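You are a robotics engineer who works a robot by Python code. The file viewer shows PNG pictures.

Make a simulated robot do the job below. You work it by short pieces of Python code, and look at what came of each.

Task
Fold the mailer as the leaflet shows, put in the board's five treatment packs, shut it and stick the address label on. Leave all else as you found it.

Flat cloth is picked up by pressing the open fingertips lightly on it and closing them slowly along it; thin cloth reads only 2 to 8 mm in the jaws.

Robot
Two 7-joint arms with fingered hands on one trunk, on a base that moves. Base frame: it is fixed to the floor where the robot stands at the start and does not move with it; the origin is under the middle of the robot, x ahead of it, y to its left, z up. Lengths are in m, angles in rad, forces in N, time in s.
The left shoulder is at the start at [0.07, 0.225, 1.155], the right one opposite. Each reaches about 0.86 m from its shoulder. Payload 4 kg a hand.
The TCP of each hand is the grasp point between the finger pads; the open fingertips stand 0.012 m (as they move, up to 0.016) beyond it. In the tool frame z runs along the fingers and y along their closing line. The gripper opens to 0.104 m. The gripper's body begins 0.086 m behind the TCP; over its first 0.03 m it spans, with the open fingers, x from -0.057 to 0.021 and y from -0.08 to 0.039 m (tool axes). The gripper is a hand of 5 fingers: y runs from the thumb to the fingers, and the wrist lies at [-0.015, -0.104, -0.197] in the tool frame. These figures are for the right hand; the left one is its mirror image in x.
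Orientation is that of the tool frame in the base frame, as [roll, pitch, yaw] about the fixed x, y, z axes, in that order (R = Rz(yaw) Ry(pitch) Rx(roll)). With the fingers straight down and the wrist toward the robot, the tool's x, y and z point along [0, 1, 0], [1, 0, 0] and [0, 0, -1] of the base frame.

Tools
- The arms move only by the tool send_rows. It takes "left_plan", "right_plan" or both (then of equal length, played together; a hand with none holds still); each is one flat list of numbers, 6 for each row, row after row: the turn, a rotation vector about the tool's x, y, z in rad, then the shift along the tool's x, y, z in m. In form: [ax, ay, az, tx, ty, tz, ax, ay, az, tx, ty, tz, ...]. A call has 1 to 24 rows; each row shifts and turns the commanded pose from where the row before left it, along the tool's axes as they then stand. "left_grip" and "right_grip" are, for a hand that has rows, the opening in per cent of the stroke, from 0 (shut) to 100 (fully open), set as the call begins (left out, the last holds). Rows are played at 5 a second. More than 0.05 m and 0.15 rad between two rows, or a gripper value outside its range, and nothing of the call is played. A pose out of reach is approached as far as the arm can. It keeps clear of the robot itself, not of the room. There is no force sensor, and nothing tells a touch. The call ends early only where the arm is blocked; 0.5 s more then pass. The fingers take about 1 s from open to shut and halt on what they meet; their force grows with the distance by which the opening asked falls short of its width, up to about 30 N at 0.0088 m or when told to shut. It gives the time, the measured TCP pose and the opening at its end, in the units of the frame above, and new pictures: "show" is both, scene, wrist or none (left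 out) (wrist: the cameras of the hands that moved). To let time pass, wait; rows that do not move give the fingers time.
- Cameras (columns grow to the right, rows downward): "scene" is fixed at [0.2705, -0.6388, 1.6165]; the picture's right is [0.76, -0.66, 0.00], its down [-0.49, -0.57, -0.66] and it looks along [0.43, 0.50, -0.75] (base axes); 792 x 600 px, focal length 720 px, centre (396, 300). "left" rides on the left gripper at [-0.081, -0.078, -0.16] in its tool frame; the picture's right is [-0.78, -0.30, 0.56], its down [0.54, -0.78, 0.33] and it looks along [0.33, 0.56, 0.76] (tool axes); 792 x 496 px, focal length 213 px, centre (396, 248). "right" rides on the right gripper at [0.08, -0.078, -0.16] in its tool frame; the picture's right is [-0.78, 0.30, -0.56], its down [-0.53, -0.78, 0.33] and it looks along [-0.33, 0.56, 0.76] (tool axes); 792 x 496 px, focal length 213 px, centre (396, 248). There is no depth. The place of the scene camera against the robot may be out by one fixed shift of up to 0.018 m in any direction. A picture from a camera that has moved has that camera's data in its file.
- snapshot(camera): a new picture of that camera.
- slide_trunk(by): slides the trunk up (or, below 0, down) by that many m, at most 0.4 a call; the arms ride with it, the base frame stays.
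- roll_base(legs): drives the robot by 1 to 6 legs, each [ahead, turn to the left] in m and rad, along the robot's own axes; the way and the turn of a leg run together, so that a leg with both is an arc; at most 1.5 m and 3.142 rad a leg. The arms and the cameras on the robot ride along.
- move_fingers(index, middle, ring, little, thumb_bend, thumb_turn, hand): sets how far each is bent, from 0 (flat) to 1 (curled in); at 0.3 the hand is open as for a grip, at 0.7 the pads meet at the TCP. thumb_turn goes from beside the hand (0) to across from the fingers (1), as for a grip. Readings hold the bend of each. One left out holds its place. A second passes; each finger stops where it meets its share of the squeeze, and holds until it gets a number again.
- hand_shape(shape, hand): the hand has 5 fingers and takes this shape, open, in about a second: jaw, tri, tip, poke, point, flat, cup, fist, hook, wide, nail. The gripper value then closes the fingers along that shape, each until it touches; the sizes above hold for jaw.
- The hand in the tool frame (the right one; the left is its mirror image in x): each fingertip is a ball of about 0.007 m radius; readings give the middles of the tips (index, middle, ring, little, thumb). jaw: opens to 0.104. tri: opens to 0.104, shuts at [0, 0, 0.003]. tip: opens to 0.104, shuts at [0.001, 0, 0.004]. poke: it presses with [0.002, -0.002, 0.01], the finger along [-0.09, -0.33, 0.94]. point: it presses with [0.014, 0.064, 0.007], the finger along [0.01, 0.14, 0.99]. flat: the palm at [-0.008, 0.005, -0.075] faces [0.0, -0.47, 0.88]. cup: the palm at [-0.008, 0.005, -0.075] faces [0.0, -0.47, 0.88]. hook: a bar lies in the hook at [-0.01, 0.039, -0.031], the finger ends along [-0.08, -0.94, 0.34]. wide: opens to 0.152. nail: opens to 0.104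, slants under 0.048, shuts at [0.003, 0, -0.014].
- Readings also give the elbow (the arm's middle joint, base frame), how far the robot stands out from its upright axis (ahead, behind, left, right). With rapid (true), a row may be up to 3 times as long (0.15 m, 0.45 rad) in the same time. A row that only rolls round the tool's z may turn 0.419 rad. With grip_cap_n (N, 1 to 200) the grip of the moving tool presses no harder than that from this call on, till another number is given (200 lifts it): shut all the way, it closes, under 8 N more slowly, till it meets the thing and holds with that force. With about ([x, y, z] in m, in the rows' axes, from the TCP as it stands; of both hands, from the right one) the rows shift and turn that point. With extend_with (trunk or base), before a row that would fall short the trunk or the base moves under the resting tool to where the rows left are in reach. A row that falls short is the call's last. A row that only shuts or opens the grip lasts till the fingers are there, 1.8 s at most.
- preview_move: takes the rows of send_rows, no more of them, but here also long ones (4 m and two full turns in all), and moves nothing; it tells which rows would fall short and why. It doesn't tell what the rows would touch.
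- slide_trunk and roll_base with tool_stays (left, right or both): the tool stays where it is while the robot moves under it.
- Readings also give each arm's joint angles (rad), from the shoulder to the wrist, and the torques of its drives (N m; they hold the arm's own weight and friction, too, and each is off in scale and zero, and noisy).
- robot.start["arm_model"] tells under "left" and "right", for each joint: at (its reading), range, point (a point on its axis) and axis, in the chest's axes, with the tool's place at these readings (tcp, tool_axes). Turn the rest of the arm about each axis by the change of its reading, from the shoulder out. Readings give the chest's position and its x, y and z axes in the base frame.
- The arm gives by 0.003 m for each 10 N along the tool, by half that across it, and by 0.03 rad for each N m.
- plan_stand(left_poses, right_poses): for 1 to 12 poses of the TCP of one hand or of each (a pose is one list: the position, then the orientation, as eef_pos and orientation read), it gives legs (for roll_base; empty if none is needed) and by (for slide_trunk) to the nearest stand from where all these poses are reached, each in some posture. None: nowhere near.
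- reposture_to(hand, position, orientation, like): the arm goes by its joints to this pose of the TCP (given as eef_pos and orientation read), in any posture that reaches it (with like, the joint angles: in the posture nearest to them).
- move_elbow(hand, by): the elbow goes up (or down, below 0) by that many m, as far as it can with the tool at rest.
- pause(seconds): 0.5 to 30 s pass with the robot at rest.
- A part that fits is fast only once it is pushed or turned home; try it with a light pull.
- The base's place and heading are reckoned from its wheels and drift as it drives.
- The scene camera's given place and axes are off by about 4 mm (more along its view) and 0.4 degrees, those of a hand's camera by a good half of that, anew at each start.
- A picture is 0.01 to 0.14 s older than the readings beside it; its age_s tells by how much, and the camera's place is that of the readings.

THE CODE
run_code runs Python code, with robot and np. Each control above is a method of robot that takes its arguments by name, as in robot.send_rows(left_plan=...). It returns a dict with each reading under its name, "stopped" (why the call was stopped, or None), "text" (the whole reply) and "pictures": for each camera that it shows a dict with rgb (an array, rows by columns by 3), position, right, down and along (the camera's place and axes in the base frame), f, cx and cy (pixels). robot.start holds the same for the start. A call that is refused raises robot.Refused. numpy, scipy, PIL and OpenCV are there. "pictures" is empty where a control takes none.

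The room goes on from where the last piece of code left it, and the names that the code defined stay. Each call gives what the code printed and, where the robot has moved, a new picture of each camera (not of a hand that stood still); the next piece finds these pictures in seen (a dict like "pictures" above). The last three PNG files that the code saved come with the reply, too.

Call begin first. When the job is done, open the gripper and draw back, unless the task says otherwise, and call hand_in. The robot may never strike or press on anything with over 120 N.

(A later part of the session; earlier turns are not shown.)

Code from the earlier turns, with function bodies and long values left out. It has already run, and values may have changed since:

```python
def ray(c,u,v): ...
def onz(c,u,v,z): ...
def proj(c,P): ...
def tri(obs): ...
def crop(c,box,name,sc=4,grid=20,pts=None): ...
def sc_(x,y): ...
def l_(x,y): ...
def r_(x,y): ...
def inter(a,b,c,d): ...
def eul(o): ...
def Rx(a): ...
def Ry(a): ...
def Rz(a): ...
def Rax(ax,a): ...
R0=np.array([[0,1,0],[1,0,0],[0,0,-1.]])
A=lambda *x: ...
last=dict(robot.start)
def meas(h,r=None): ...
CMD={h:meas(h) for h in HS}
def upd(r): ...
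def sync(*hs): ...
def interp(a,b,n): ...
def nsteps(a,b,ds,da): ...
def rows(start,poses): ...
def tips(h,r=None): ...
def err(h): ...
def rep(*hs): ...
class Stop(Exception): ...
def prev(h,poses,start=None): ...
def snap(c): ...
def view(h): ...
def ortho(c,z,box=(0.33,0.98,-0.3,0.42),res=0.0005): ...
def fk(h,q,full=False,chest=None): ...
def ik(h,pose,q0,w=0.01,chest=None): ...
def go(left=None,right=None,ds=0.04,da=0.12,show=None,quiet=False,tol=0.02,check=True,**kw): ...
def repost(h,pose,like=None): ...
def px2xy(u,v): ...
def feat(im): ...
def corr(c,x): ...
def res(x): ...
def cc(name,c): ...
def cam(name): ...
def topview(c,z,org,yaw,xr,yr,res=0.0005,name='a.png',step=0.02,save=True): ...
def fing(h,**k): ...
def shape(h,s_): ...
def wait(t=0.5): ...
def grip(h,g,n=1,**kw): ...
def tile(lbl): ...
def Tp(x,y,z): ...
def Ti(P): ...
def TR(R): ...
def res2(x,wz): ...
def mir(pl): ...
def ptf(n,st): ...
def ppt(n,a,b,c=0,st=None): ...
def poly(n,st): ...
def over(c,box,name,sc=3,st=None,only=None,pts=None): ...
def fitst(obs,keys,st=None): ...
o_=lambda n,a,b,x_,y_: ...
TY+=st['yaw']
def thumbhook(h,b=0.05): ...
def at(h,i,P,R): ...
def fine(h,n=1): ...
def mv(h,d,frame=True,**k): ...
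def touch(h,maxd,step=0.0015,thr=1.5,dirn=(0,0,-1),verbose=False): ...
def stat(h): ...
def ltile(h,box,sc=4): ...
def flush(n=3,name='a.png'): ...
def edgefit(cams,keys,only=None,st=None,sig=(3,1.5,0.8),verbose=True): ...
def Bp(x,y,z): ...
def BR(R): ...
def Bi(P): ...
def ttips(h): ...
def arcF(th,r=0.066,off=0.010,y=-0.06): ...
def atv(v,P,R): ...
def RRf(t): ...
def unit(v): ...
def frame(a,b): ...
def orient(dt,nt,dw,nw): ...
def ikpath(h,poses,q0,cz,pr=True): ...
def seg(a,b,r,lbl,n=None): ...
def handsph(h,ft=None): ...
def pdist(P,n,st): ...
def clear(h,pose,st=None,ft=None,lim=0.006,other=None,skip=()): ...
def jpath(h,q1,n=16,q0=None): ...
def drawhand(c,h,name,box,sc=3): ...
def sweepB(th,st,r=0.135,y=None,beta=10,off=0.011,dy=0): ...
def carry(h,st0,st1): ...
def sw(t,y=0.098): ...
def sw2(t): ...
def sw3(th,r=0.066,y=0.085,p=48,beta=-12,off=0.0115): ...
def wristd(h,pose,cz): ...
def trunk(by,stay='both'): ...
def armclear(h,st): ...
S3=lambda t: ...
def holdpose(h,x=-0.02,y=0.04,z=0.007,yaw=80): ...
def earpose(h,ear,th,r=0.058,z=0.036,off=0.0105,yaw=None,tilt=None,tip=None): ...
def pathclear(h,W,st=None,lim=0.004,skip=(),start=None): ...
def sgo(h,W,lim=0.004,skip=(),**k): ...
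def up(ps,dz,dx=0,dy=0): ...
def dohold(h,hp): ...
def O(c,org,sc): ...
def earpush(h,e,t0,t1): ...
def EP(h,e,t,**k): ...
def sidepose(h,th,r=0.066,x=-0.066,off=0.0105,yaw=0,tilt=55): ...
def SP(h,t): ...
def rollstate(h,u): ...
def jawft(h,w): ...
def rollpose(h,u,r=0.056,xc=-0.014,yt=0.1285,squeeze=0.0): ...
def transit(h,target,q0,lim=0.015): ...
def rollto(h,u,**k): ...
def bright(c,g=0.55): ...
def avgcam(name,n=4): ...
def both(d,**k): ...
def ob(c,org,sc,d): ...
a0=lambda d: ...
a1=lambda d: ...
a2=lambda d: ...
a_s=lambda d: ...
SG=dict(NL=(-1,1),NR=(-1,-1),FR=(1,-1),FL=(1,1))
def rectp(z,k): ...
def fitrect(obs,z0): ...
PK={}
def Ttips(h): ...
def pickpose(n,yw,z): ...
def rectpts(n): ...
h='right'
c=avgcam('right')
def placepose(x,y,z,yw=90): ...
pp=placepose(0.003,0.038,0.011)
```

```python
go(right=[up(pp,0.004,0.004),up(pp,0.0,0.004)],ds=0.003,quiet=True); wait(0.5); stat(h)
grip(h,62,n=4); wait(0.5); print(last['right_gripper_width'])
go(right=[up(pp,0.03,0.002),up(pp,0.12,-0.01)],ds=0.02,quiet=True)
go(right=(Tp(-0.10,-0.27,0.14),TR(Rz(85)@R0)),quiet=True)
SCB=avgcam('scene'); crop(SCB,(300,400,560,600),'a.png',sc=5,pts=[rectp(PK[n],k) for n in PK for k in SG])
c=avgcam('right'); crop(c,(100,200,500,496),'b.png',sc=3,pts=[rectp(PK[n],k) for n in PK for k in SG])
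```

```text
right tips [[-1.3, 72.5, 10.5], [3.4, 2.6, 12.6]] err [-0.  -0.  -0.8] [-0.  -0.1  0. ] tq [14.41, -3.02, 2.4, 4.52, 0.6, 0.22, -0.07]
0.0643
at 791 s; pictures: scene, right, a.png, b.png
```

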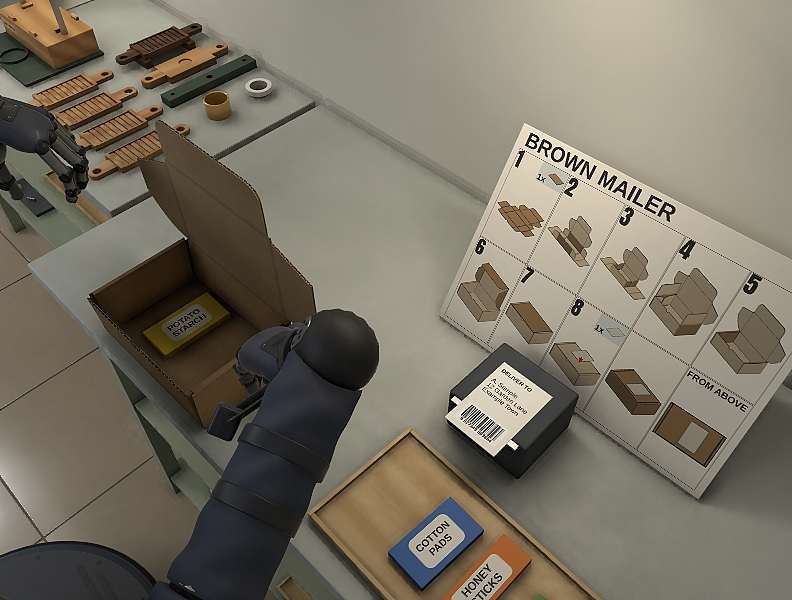

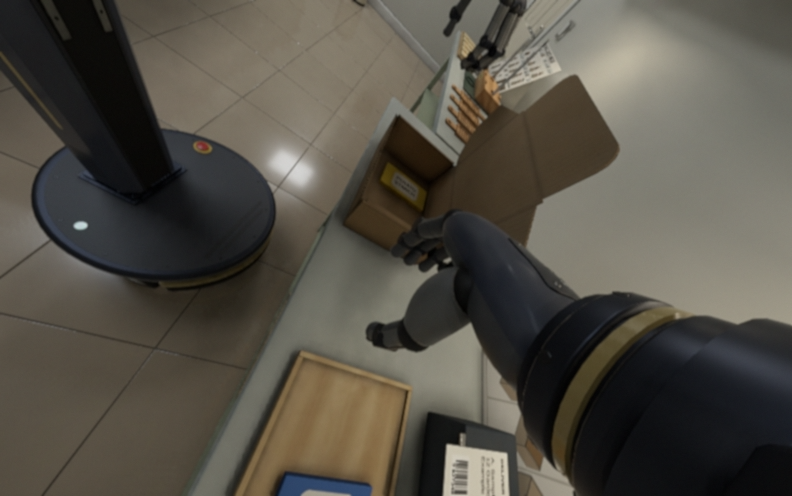

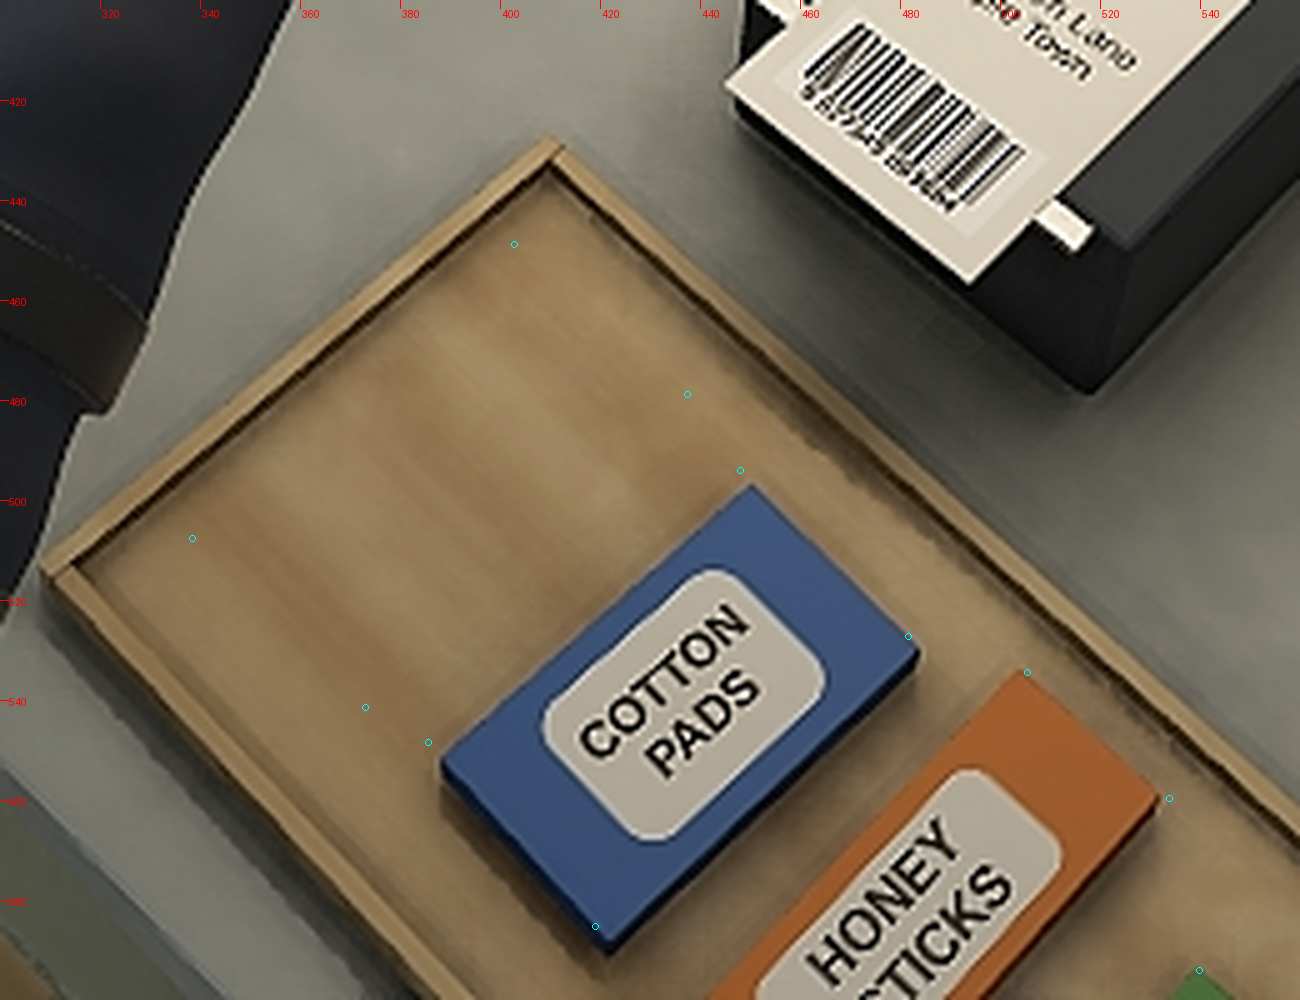

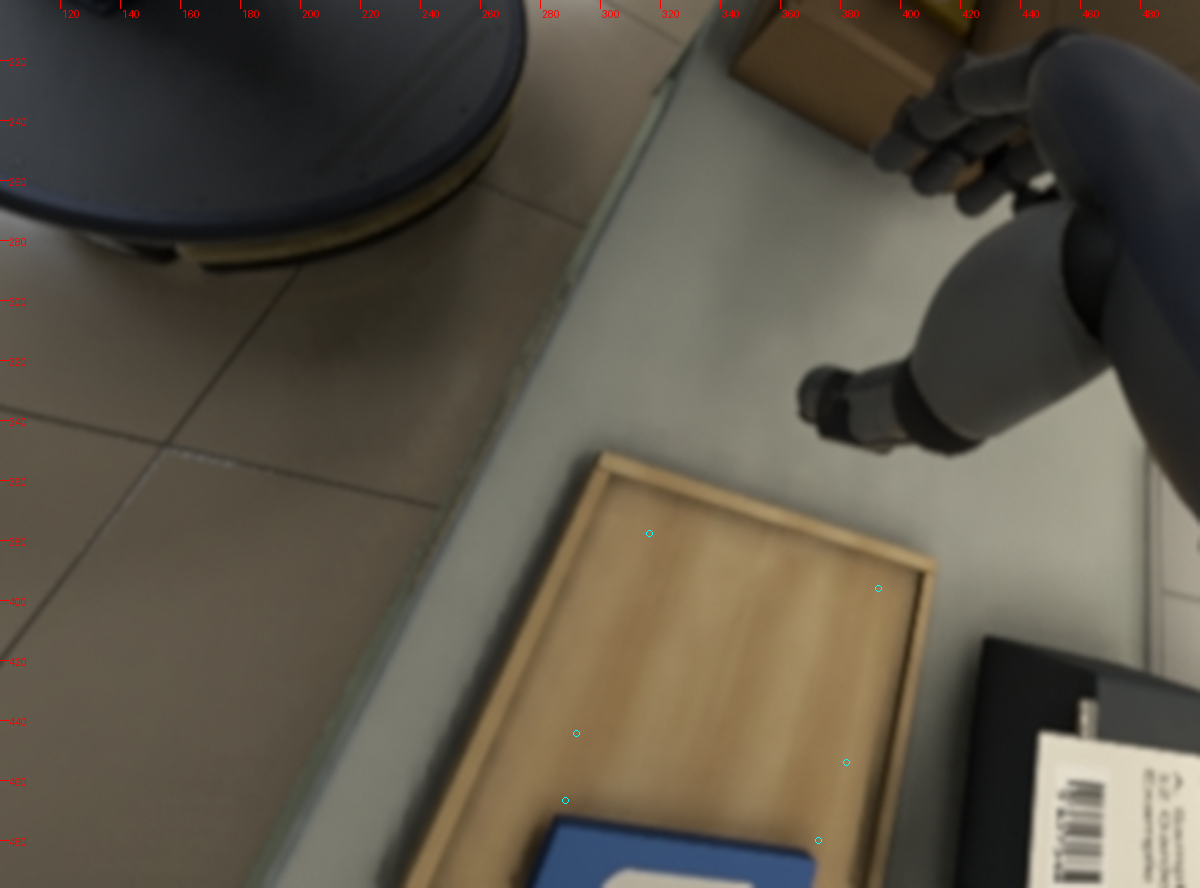

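```python
PK['blue'][:3]=[-0.0455,-0.469,-2.7]
def pick(n,yw,dy=0.0,extra=0.004):
    h='right'
    go(right=pickpose(n,yw,0.09),quiet=True,right_grip=(PK[n][4]+extra)/0.104*100); wait(1)
    sh=lambda ps:(ps[0]+Rz(TY)@A(0,dy,0),ps[1])
    go(right=sh(pickpose(n,yw,0.035)),quiet=True,ds=0.02); fine(h)
    go(right=sh(pickpose(n,yw,0.0135)),quiet=True,ds=0.005); wait(0.5)
    print('down',Ttips(h)[[0,1,4]].tolist(),err(h)[0].round(1),last['right_gripper_width'])
    grip(h,0,n=1,grip_cap_n=8); wait(1); print('shut',last['right_gripper_width'],Ttips(h)[[0,1,4]].tolist(),err(h)[0].round(1))
    mv(h,(0,0,0.02),ds=0.005,quiet=True); wait(0.5); print('up',last['right_gripper_width'])
    c=avgcam('right'); crop(c,(250,130,550,400),'a.png',sc=3)
pick('blue',90,dy=0.001)
```

```text
down [[-53.8, -432.6, 13.3], [-36.8, -432.1, 13.2], [-51.3, -507.6, 13.5]] [-0.8 -2.1 -0.2] 0.0594
shut 0.0501 [[-54.9, -437.2, 12.3], [-37.1, -437.7, 13.0], [-52.3, -502.9, 13.9]] [-0.7 -2.2 -0.4]
up 0.0501
at 802 s; pictures: scene, right, a.png
```

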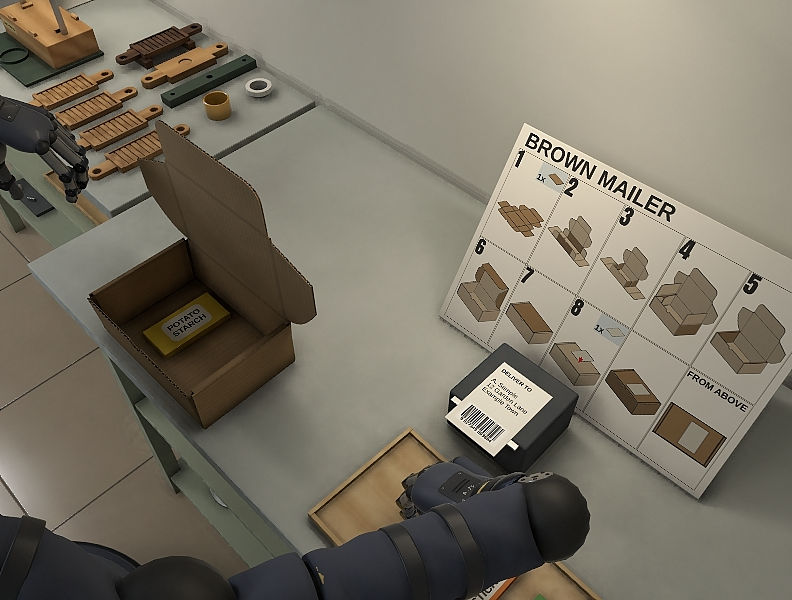

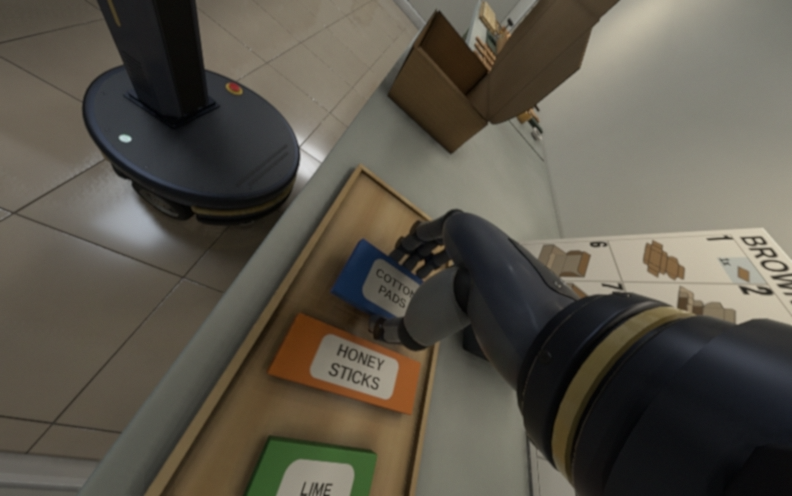

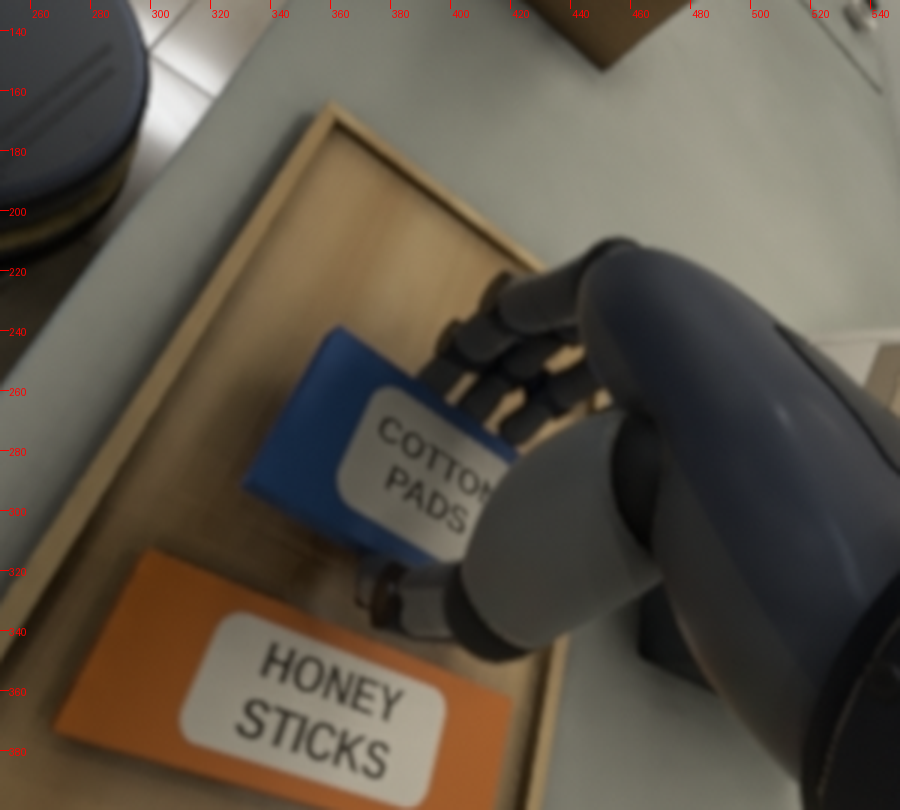

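```python
def place(x,y,z,yw=90,via=(),op=0.012):
    h='right'; pp=placepose(x,y,z,yw)
    print(clear(h,pp,lim=0.008,skip=('base',)))
    p,R=CMD[h]; go(right=(Tp(*Ti(p)[:2],0.12),R),ds=0.015,quiet=True)
    hov=up(pp,0.125-z,-0.01)
    sgo(h,list(via)+[hov],ds=0.03,da=0.1); w=last['right_gripper_width']; print('over',w)
    assert w>0.025
    sgo(h,[up(pp,0.03)],ds=0.02,lim=0.001); fine(h)
    go(right=[up(pp,0.006)],ds=0.008,quiet=True); go(right=pp,ds=0.003,quiet=True); wait(0.5); stat(h)
    grip(h,(w+op)/0.104*100,n=4); wait(0.5)
    go(right=[up(pp,0.03),hov],ds=0.02,quiet=True)
    go(right=(Tp(-0.10,-0.30,0.14),TR(Rz(45)@R0)),quiet=True)
place(0.005,-0.042,0.011)
SCB=avgcam('scene'); crop(SCB,(360,440,600,600),'a.png',sc=5,pts=[rectp(PK[n],k) for n in ('orange','green') for k in SG])
crop(bright(avgcam('left'),0.6),(350,60,600,290),'b.png',sc=4)
```

```text
{'index_tip/table': 7, 'middle_tip/table': 8}
over 0.0499
right tips [[-2.4, -7.8, 12.1], [3.9, -73.6, 12.8]] err [ 0.5  0.9 -0.2] [-0.   0.1  0.1] tq [14.33, -0.66, 2.54, 4.19, 0.63, 0.16, -0.08]
at 817 s; pictures: scene, right, a.png, b.png
```

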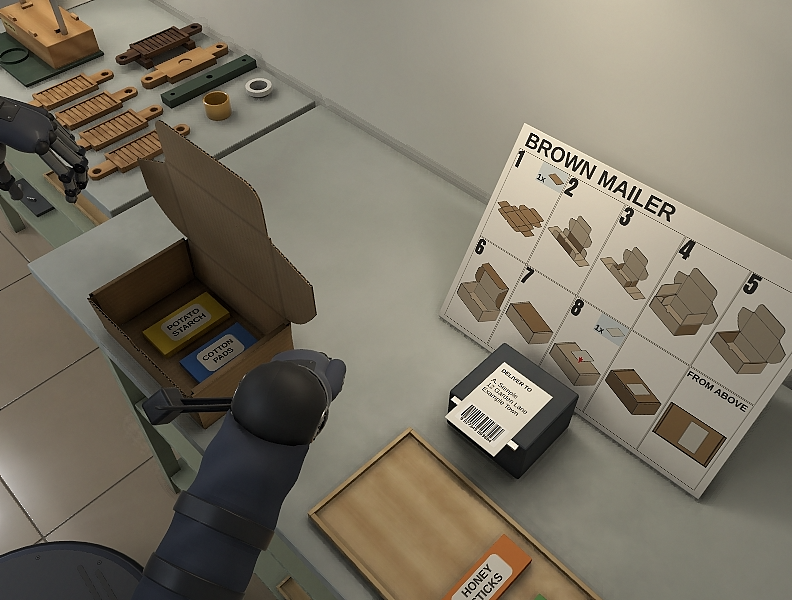

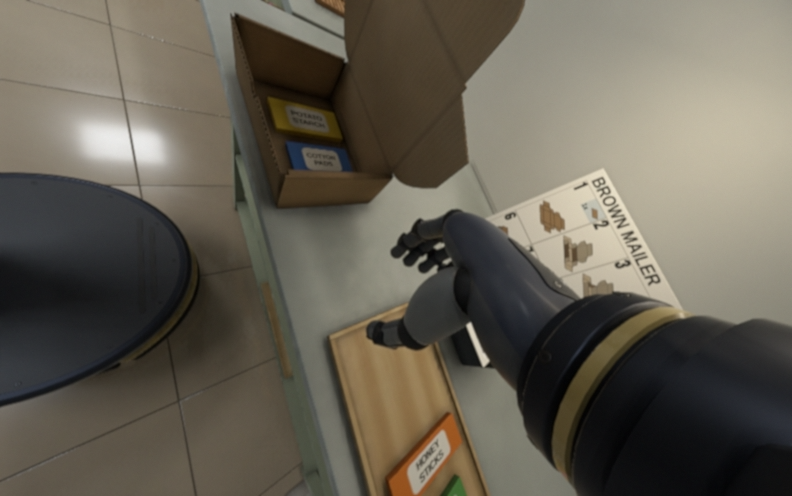

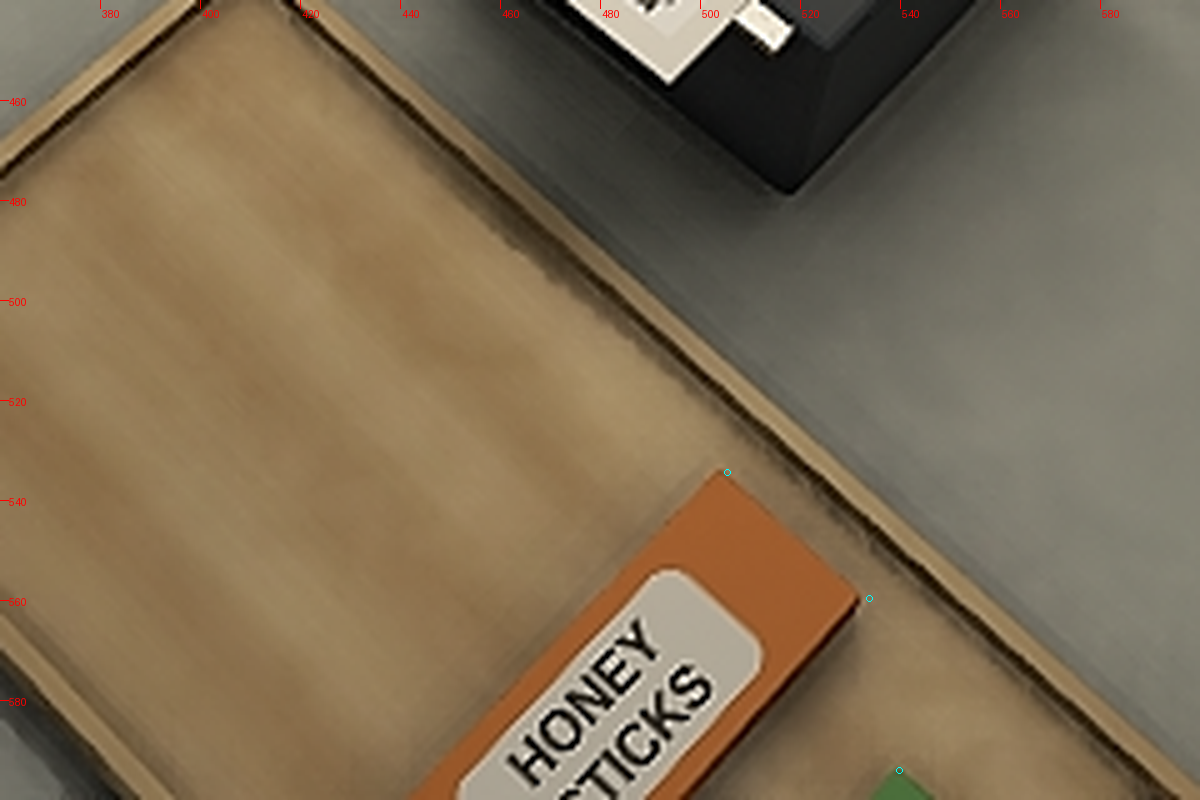

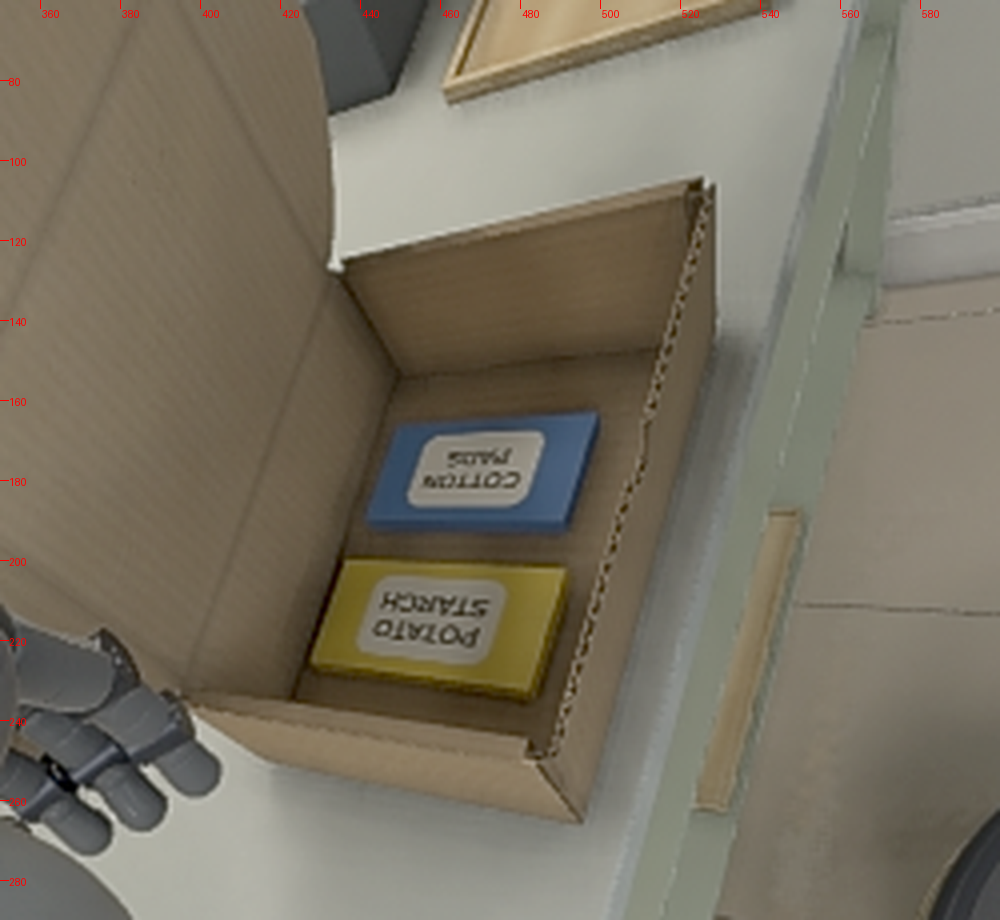

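```python
go(right=(Tp(-0.06,-0.48,0.12),TR(Rz(-30)@R0)),quiet=True)
pick('orange',-90,dy=0.001)
```

```text
down [[-41.7, -565.3, 13.9], [-58.6, -565.2, 13.3], [-45.9, -507.2, 14.3]] [-1.8  0.4 -0.2] 0.0446
shut 0.0376 [[-41.4, -562.7, 14.3], [-58.6, -561.2, 14.4], [-46.2, -509.7, 15.1]] [-1.8  0.4 -0.1]
up 0.0371
at 831 s; pictures: scene, right, a.png
```

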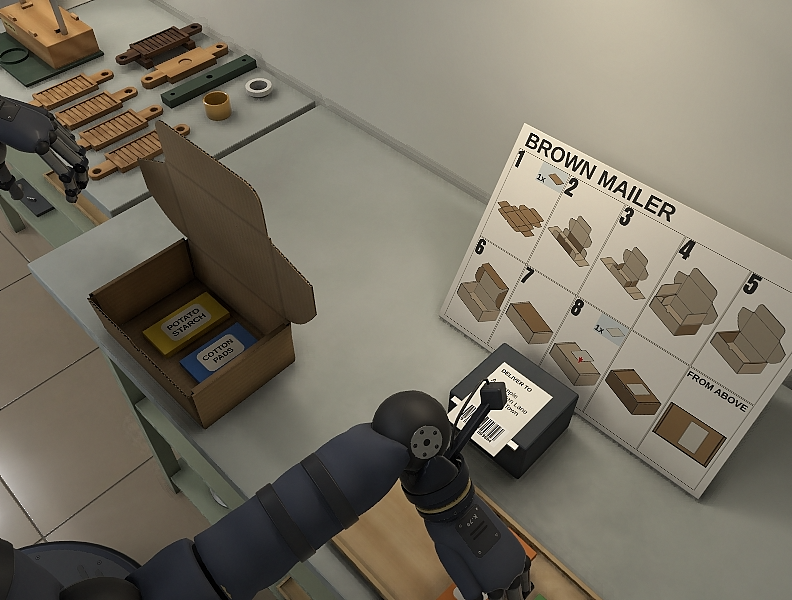

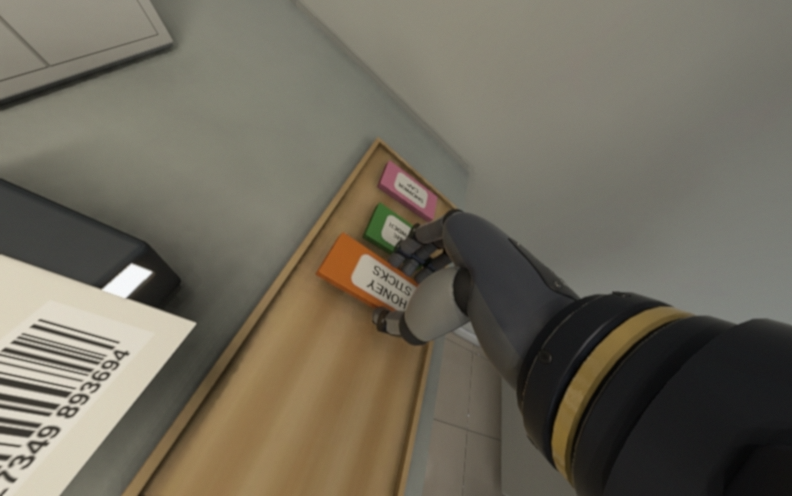

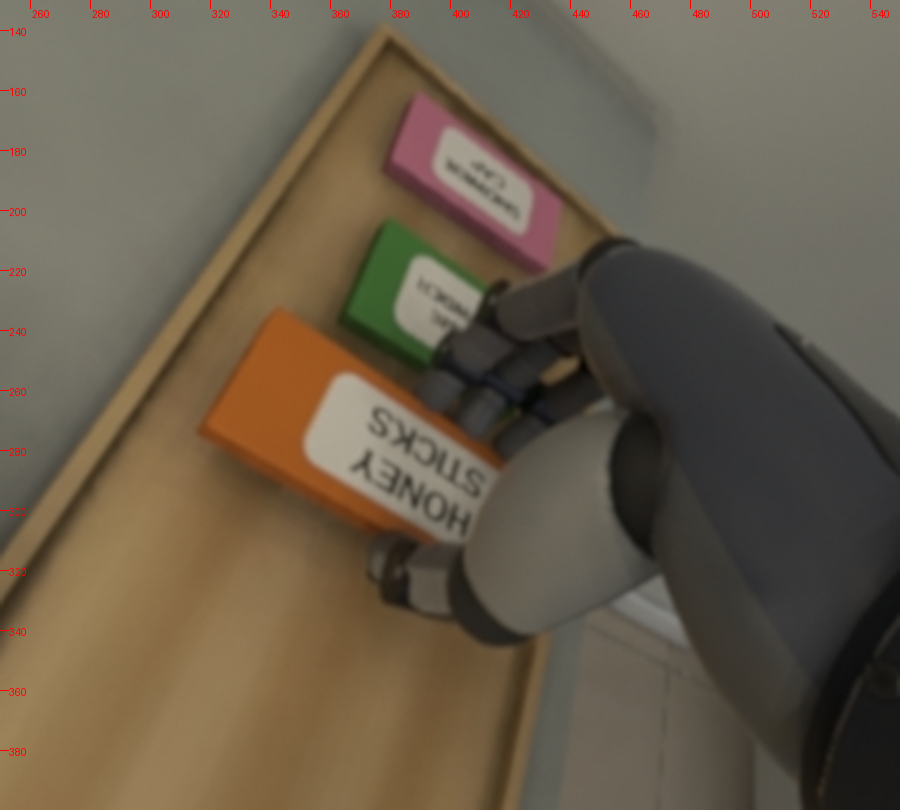

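```python
LV=[avgcam('right')]
via=[(Tp(-0.08,-0.48,0.13),TR(Rz(-20)@R0)),(Tp(-0.09,-0.33,0.13),TR(Rz(60)@R0))]
place(0.005,0.036,0.0245,via=via)
crop(bright(avgcam('left'),0.6),(350,60,600,290),'b.png',sc=4)
```

```text
{}
over 0.0374
right tips [[-5.3, 62.4, 23.6], [0.1, 9.3, 24.1]] err [-0.8 -0.3 -0.9] [-0.  -0.1  0.1] tq [14.37, -2.38, 2.61, 4.21, 0.52, 0.22, -0.08]
at 852 s; pictures: scene, right, b.png
```

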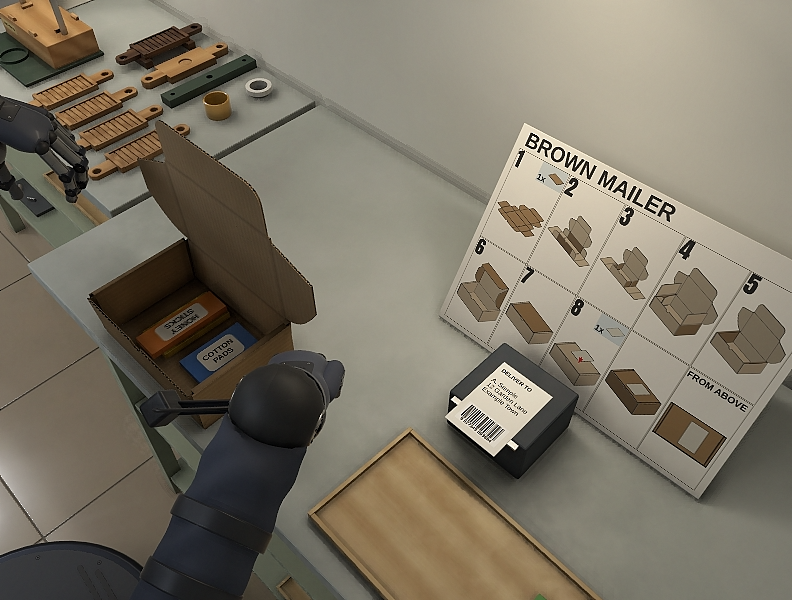

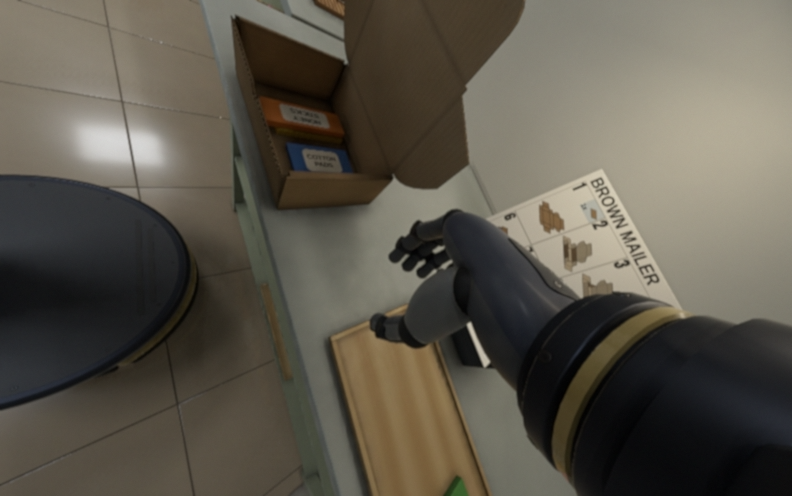

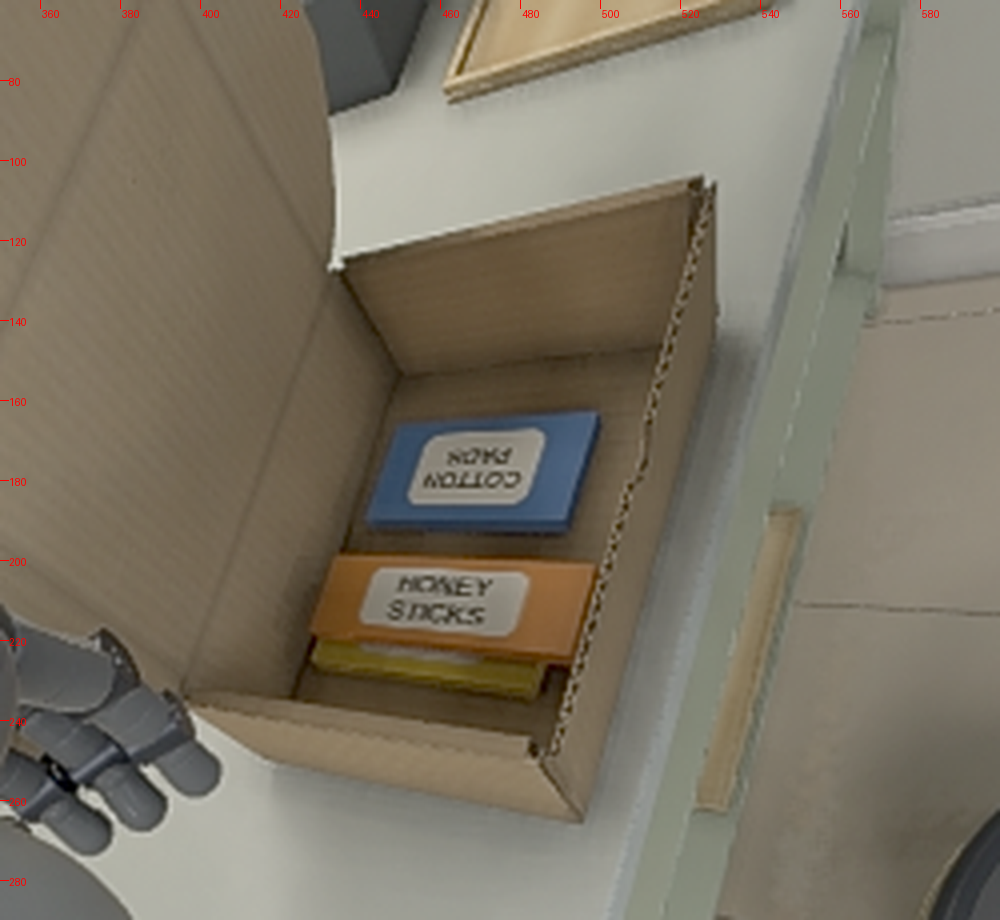

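```python
go(right=(Tp(-0.06,-0.52,0.12),TR(Rz(-30)@R0)),quiet=True)
pick('green',-90,dy=0.001)
LV.append(avgcam('right'))
assert last['right_gripper_width']>0.035
place(0.006,-0.042,0.0245,via=via)
crop(bright(avgcam('left'),0.6),(350,60,600,290),'b.png',sc=4)
```

```text
down [[-40.0, -645.3, 14.9], [-57.0, -646.8, 15.3], [-48.0, -576.7, 17.1]] [0.1 0.4 1.5] 0.0529
shut 0.0451 [[-40.1, -640.8, 14.4], [-56.9, -641.3, 15.1], [-47.7, -580.5, 16.2]] [0.1 0.4 1.6]
up 0.0442
{}
over 0.0443
right tips [[-4.1, -12.4, 24.1], [2.4, -72.1, 26.0]] err [-0.1 -0.6 -0.8] [-0.3  0.  -0.1] tq [14.05, -0.38, 2.88, 4.22, 0.63, 0.14, -0.09]
at 885 s; pictures: scene, right, a.png, b.png
```

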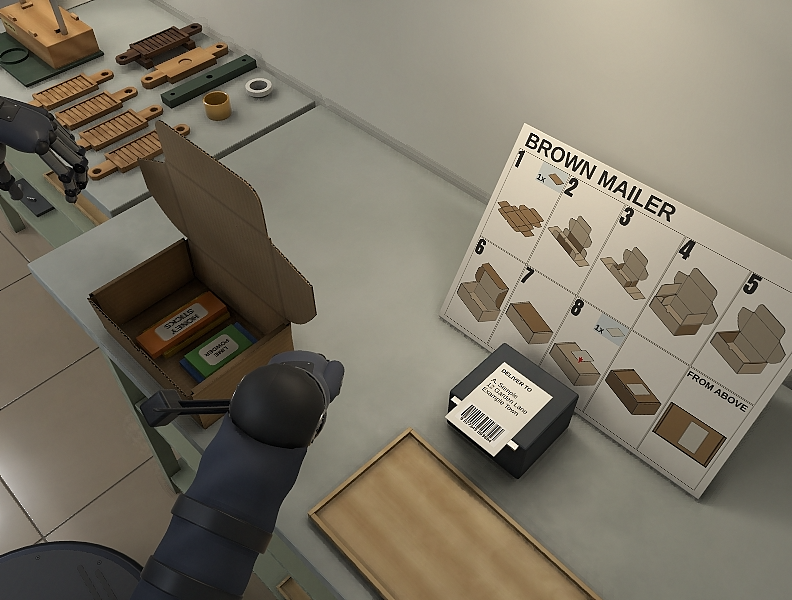

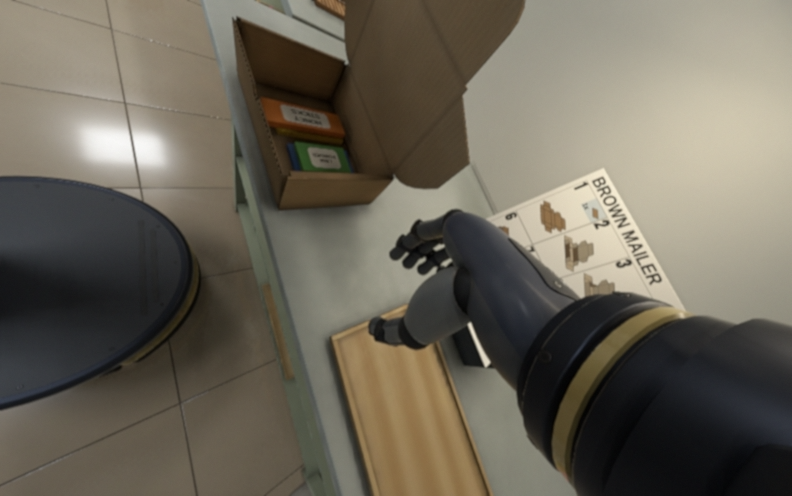

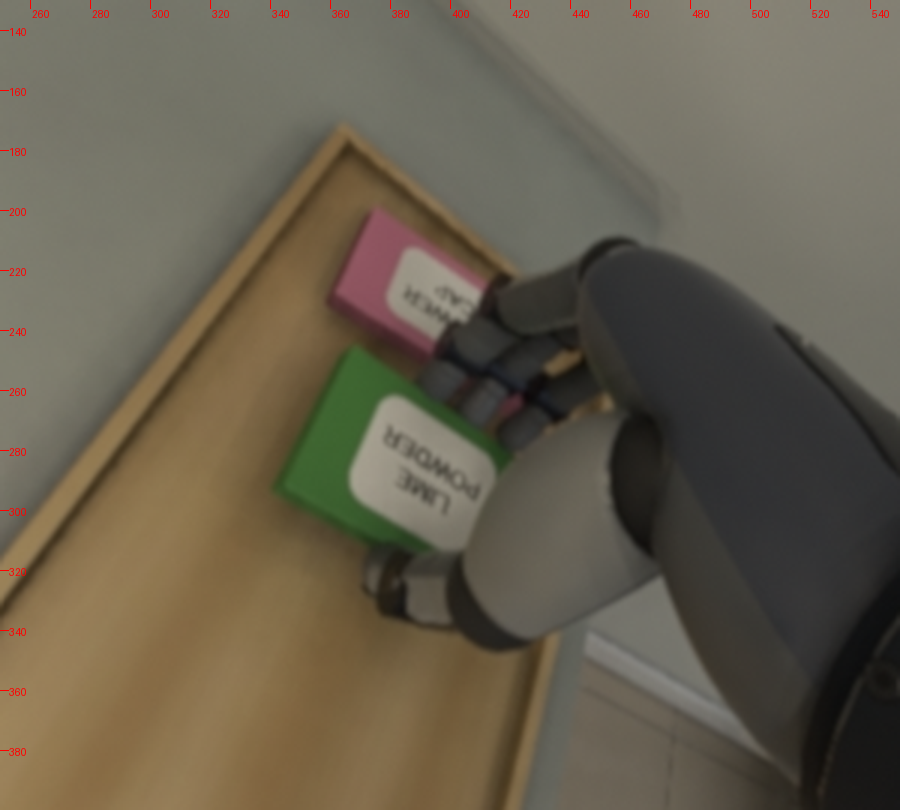

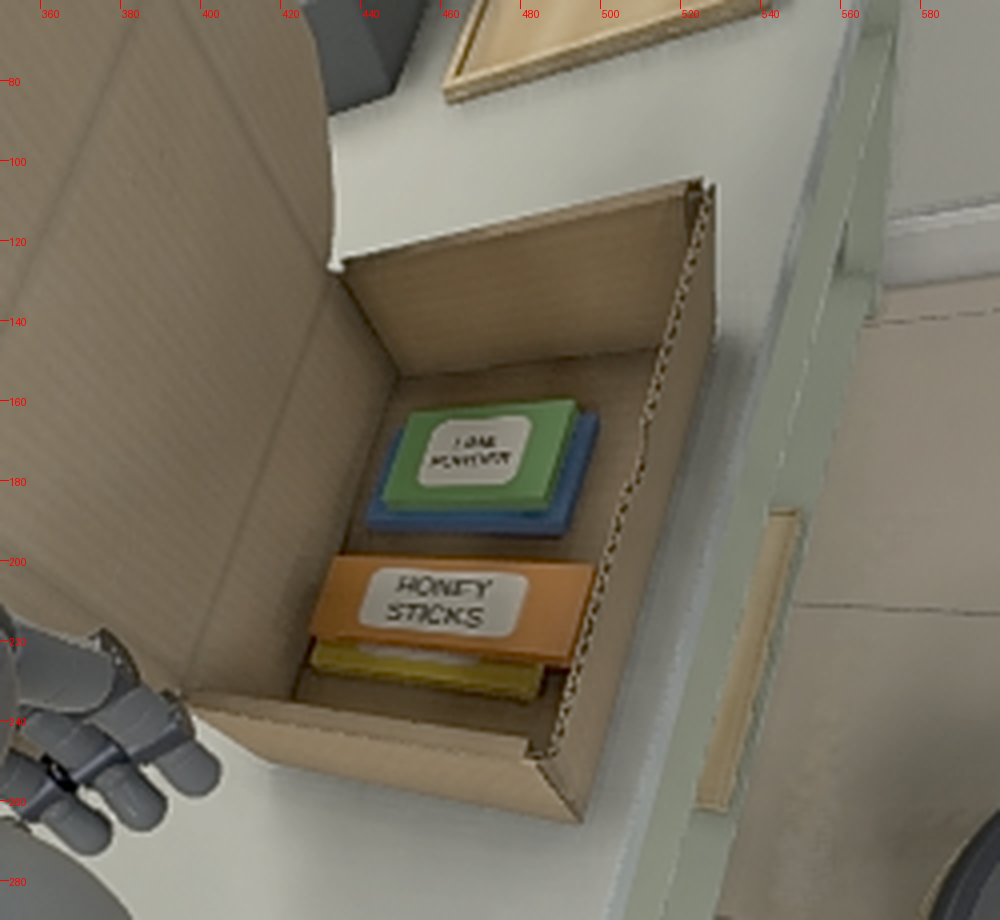

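```python
go(right=(Tp(-0.06,-0.58,0.12),TR(Rz(-30)@R0)),quiet=True)
pick('pink',-90,dy=0.002)
assert last['right_gripper_width']>0.033
place(0.006,-0.042,0.0365,via=via)
V3=avgcam('left'); crop(bright(V3,0.6),(350,60,600,290),'b.png',sc=4)
```

```text
down [[-32.7, -714.2, 15.9], [-51.0, -716.8, 15.6], [-44.6, -649.3, 16.5]] [-0.9  3.1  2. ] 0.051
shut 0.0417 [[-33.7, -708.2, 16.7], [-50.5, -709.7, 16.0], [-43.8, -652.7, 16.9]] [-1.3  4.5  2.6]
up 0.0417
{}
over 0.0412
right tips [[-0.7, -12.6, 37.3], [4.8, -68.3, 37.8]] err [1.6 1.8 0.2] [0.  0.1 0.3] tq [13.95, -0.35, 2.68, 3.93, 0.53, 0.15, -0.06]
at 918 s; pictures: scene, right, a.png, b.png
```

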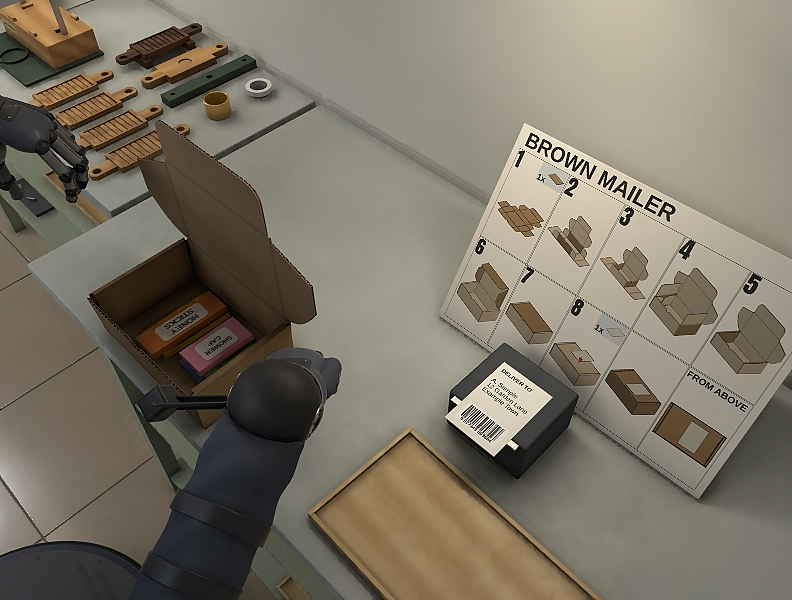

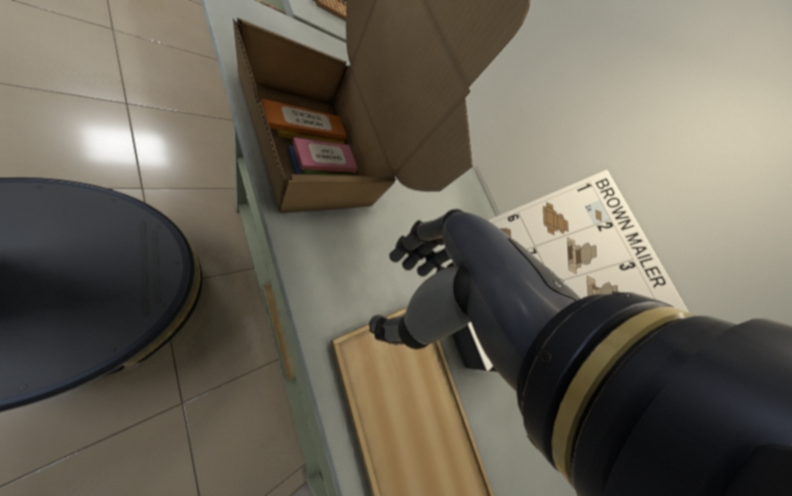

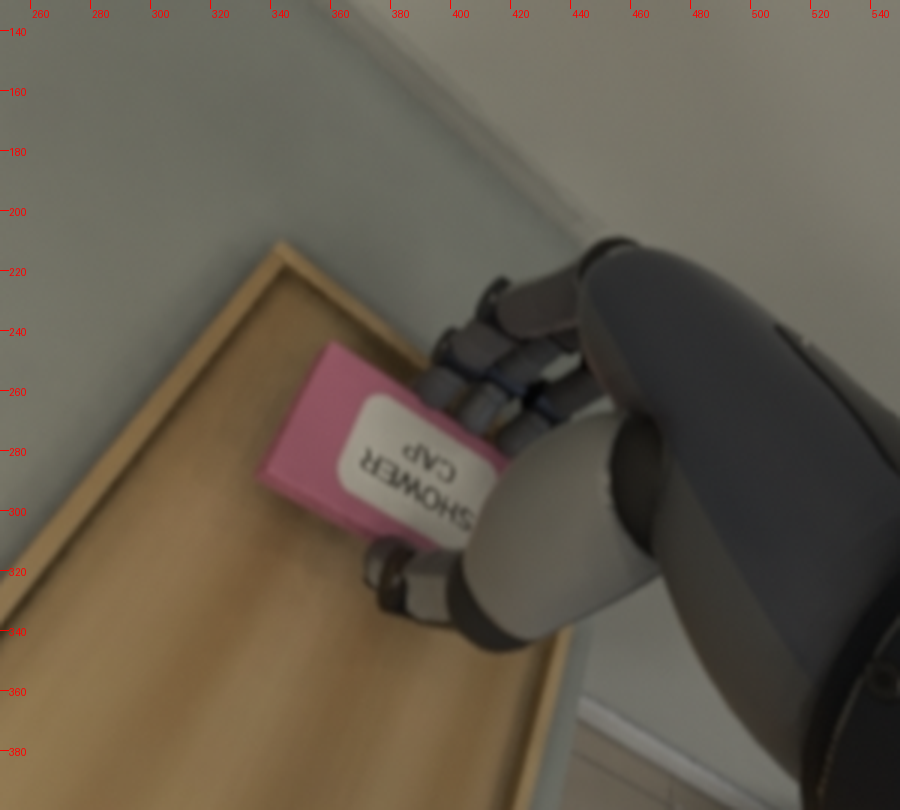

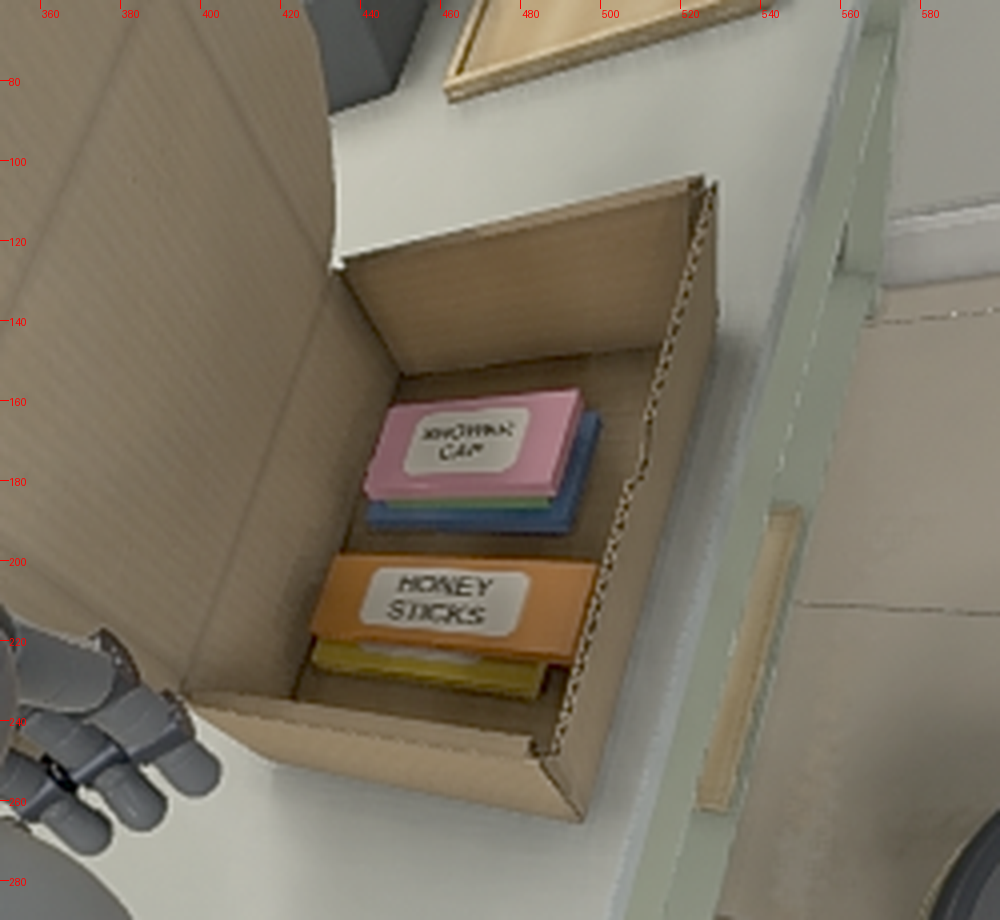

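```python
for k,(x,y) in dict(NR=(603,565),NL=(572,655),FL=(308,632),FR=(332,556)).items():
    print(k,(Bi(onz(V3,350+x/4,60+y/4,0.8005+0.025))*1000).round(1))
for k,(x,y) in dict(NL=(540,683),FL=(310,655)).items():
    print('yellow',k,(Bi(onz(V3,350+x/4,60+y/4,0.8005+0.0125))*1000).round(1))
for k,(x,y) in dict(BL=(296,697),BR=(401,374)).items():
    print('floor',k,(Bi(onz(V3,350+x/4,60+y/4,0.8005))*1000).round(1))
```

```text
NR [-65.4  18.1  25. ]
NL [-63.1  58.5  25. ]
FL [61.1 57.8 25. ]
FR [61.9 15.9 25. ]
yellow NL [-49.7  67.   12.5]
yellow FL [64.  64.8 12.5]
floor BL [72.3 83.7  0. ]
floor BR [  73.5 -111.3    0. ]
at 918 s; pictures: none, as the robot has not moved
```

```python
h='right'
grip(h,49,n=3); wait(0.5)
pp=placepose(-0.004,0.0375,0.0245)
sgo(h,[up(pp,0.10,-0.005)]); sgo(h,[up(pp,0.03)],lim=0.001,ds=0.02); fine(h)
go(right=pp,ds=0.006,quiet=True); stat(h)
grip(h,0,n=1,grip_cap_n=6); wait(1); print(last['right_gripper_width']); stat(h)
go(right=[up(pp,0.003),up(pp,0.003,0.009),up(pp,0.0,0.009)],ds=0.003,quiet=True); wait(0.5); stat(h)
grip(h,49,n=4,grip_cap_n=200); wait(0.5)
go(right=[up(pp,0.03,0.007),up(pp,0.11,-0.005)],ds=0.02,quiet=True)
go(right=(Tp(-0.10,-0.30,0.14),TR(Rz(45)@R0)),quiet=True)
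V3=avgcam('left'); crop(bright(V3,0.6),(350,60,600,290),'b.png',sc=4)
```

```text
right tips [[-11.2, 70.8, 26.3], [-5.9, 4.2, 26.8]] err [1.2 0.3 1.1] [ 0.3  0.2 -0.2] tq [13.76, -3.27, 2.46, 4.1, 0.49, 0.3, -0.12]
0.0364
right tips [[-11.2, 64.3, 26.4], [-4.7, 11.5, 27.1]] err [1.3 0.5 1.4] [ 0.3 -0.  -0.2] tq [13.48, -2.19, 2.37, 4.02, 0.44, 0.19, -0.08]
right tips [[-3.9, 61.6, 26.9], [3.1, 9.9, 27.6]] err [ 0.1 -1.1  1.9] [ 0.4 -0.1 -0. ] tq [13.28, -2.08, 1.98, 3.35, 0.28, 0.14, -0.09]
at 935 s; pictures: scene, right, b.png
```

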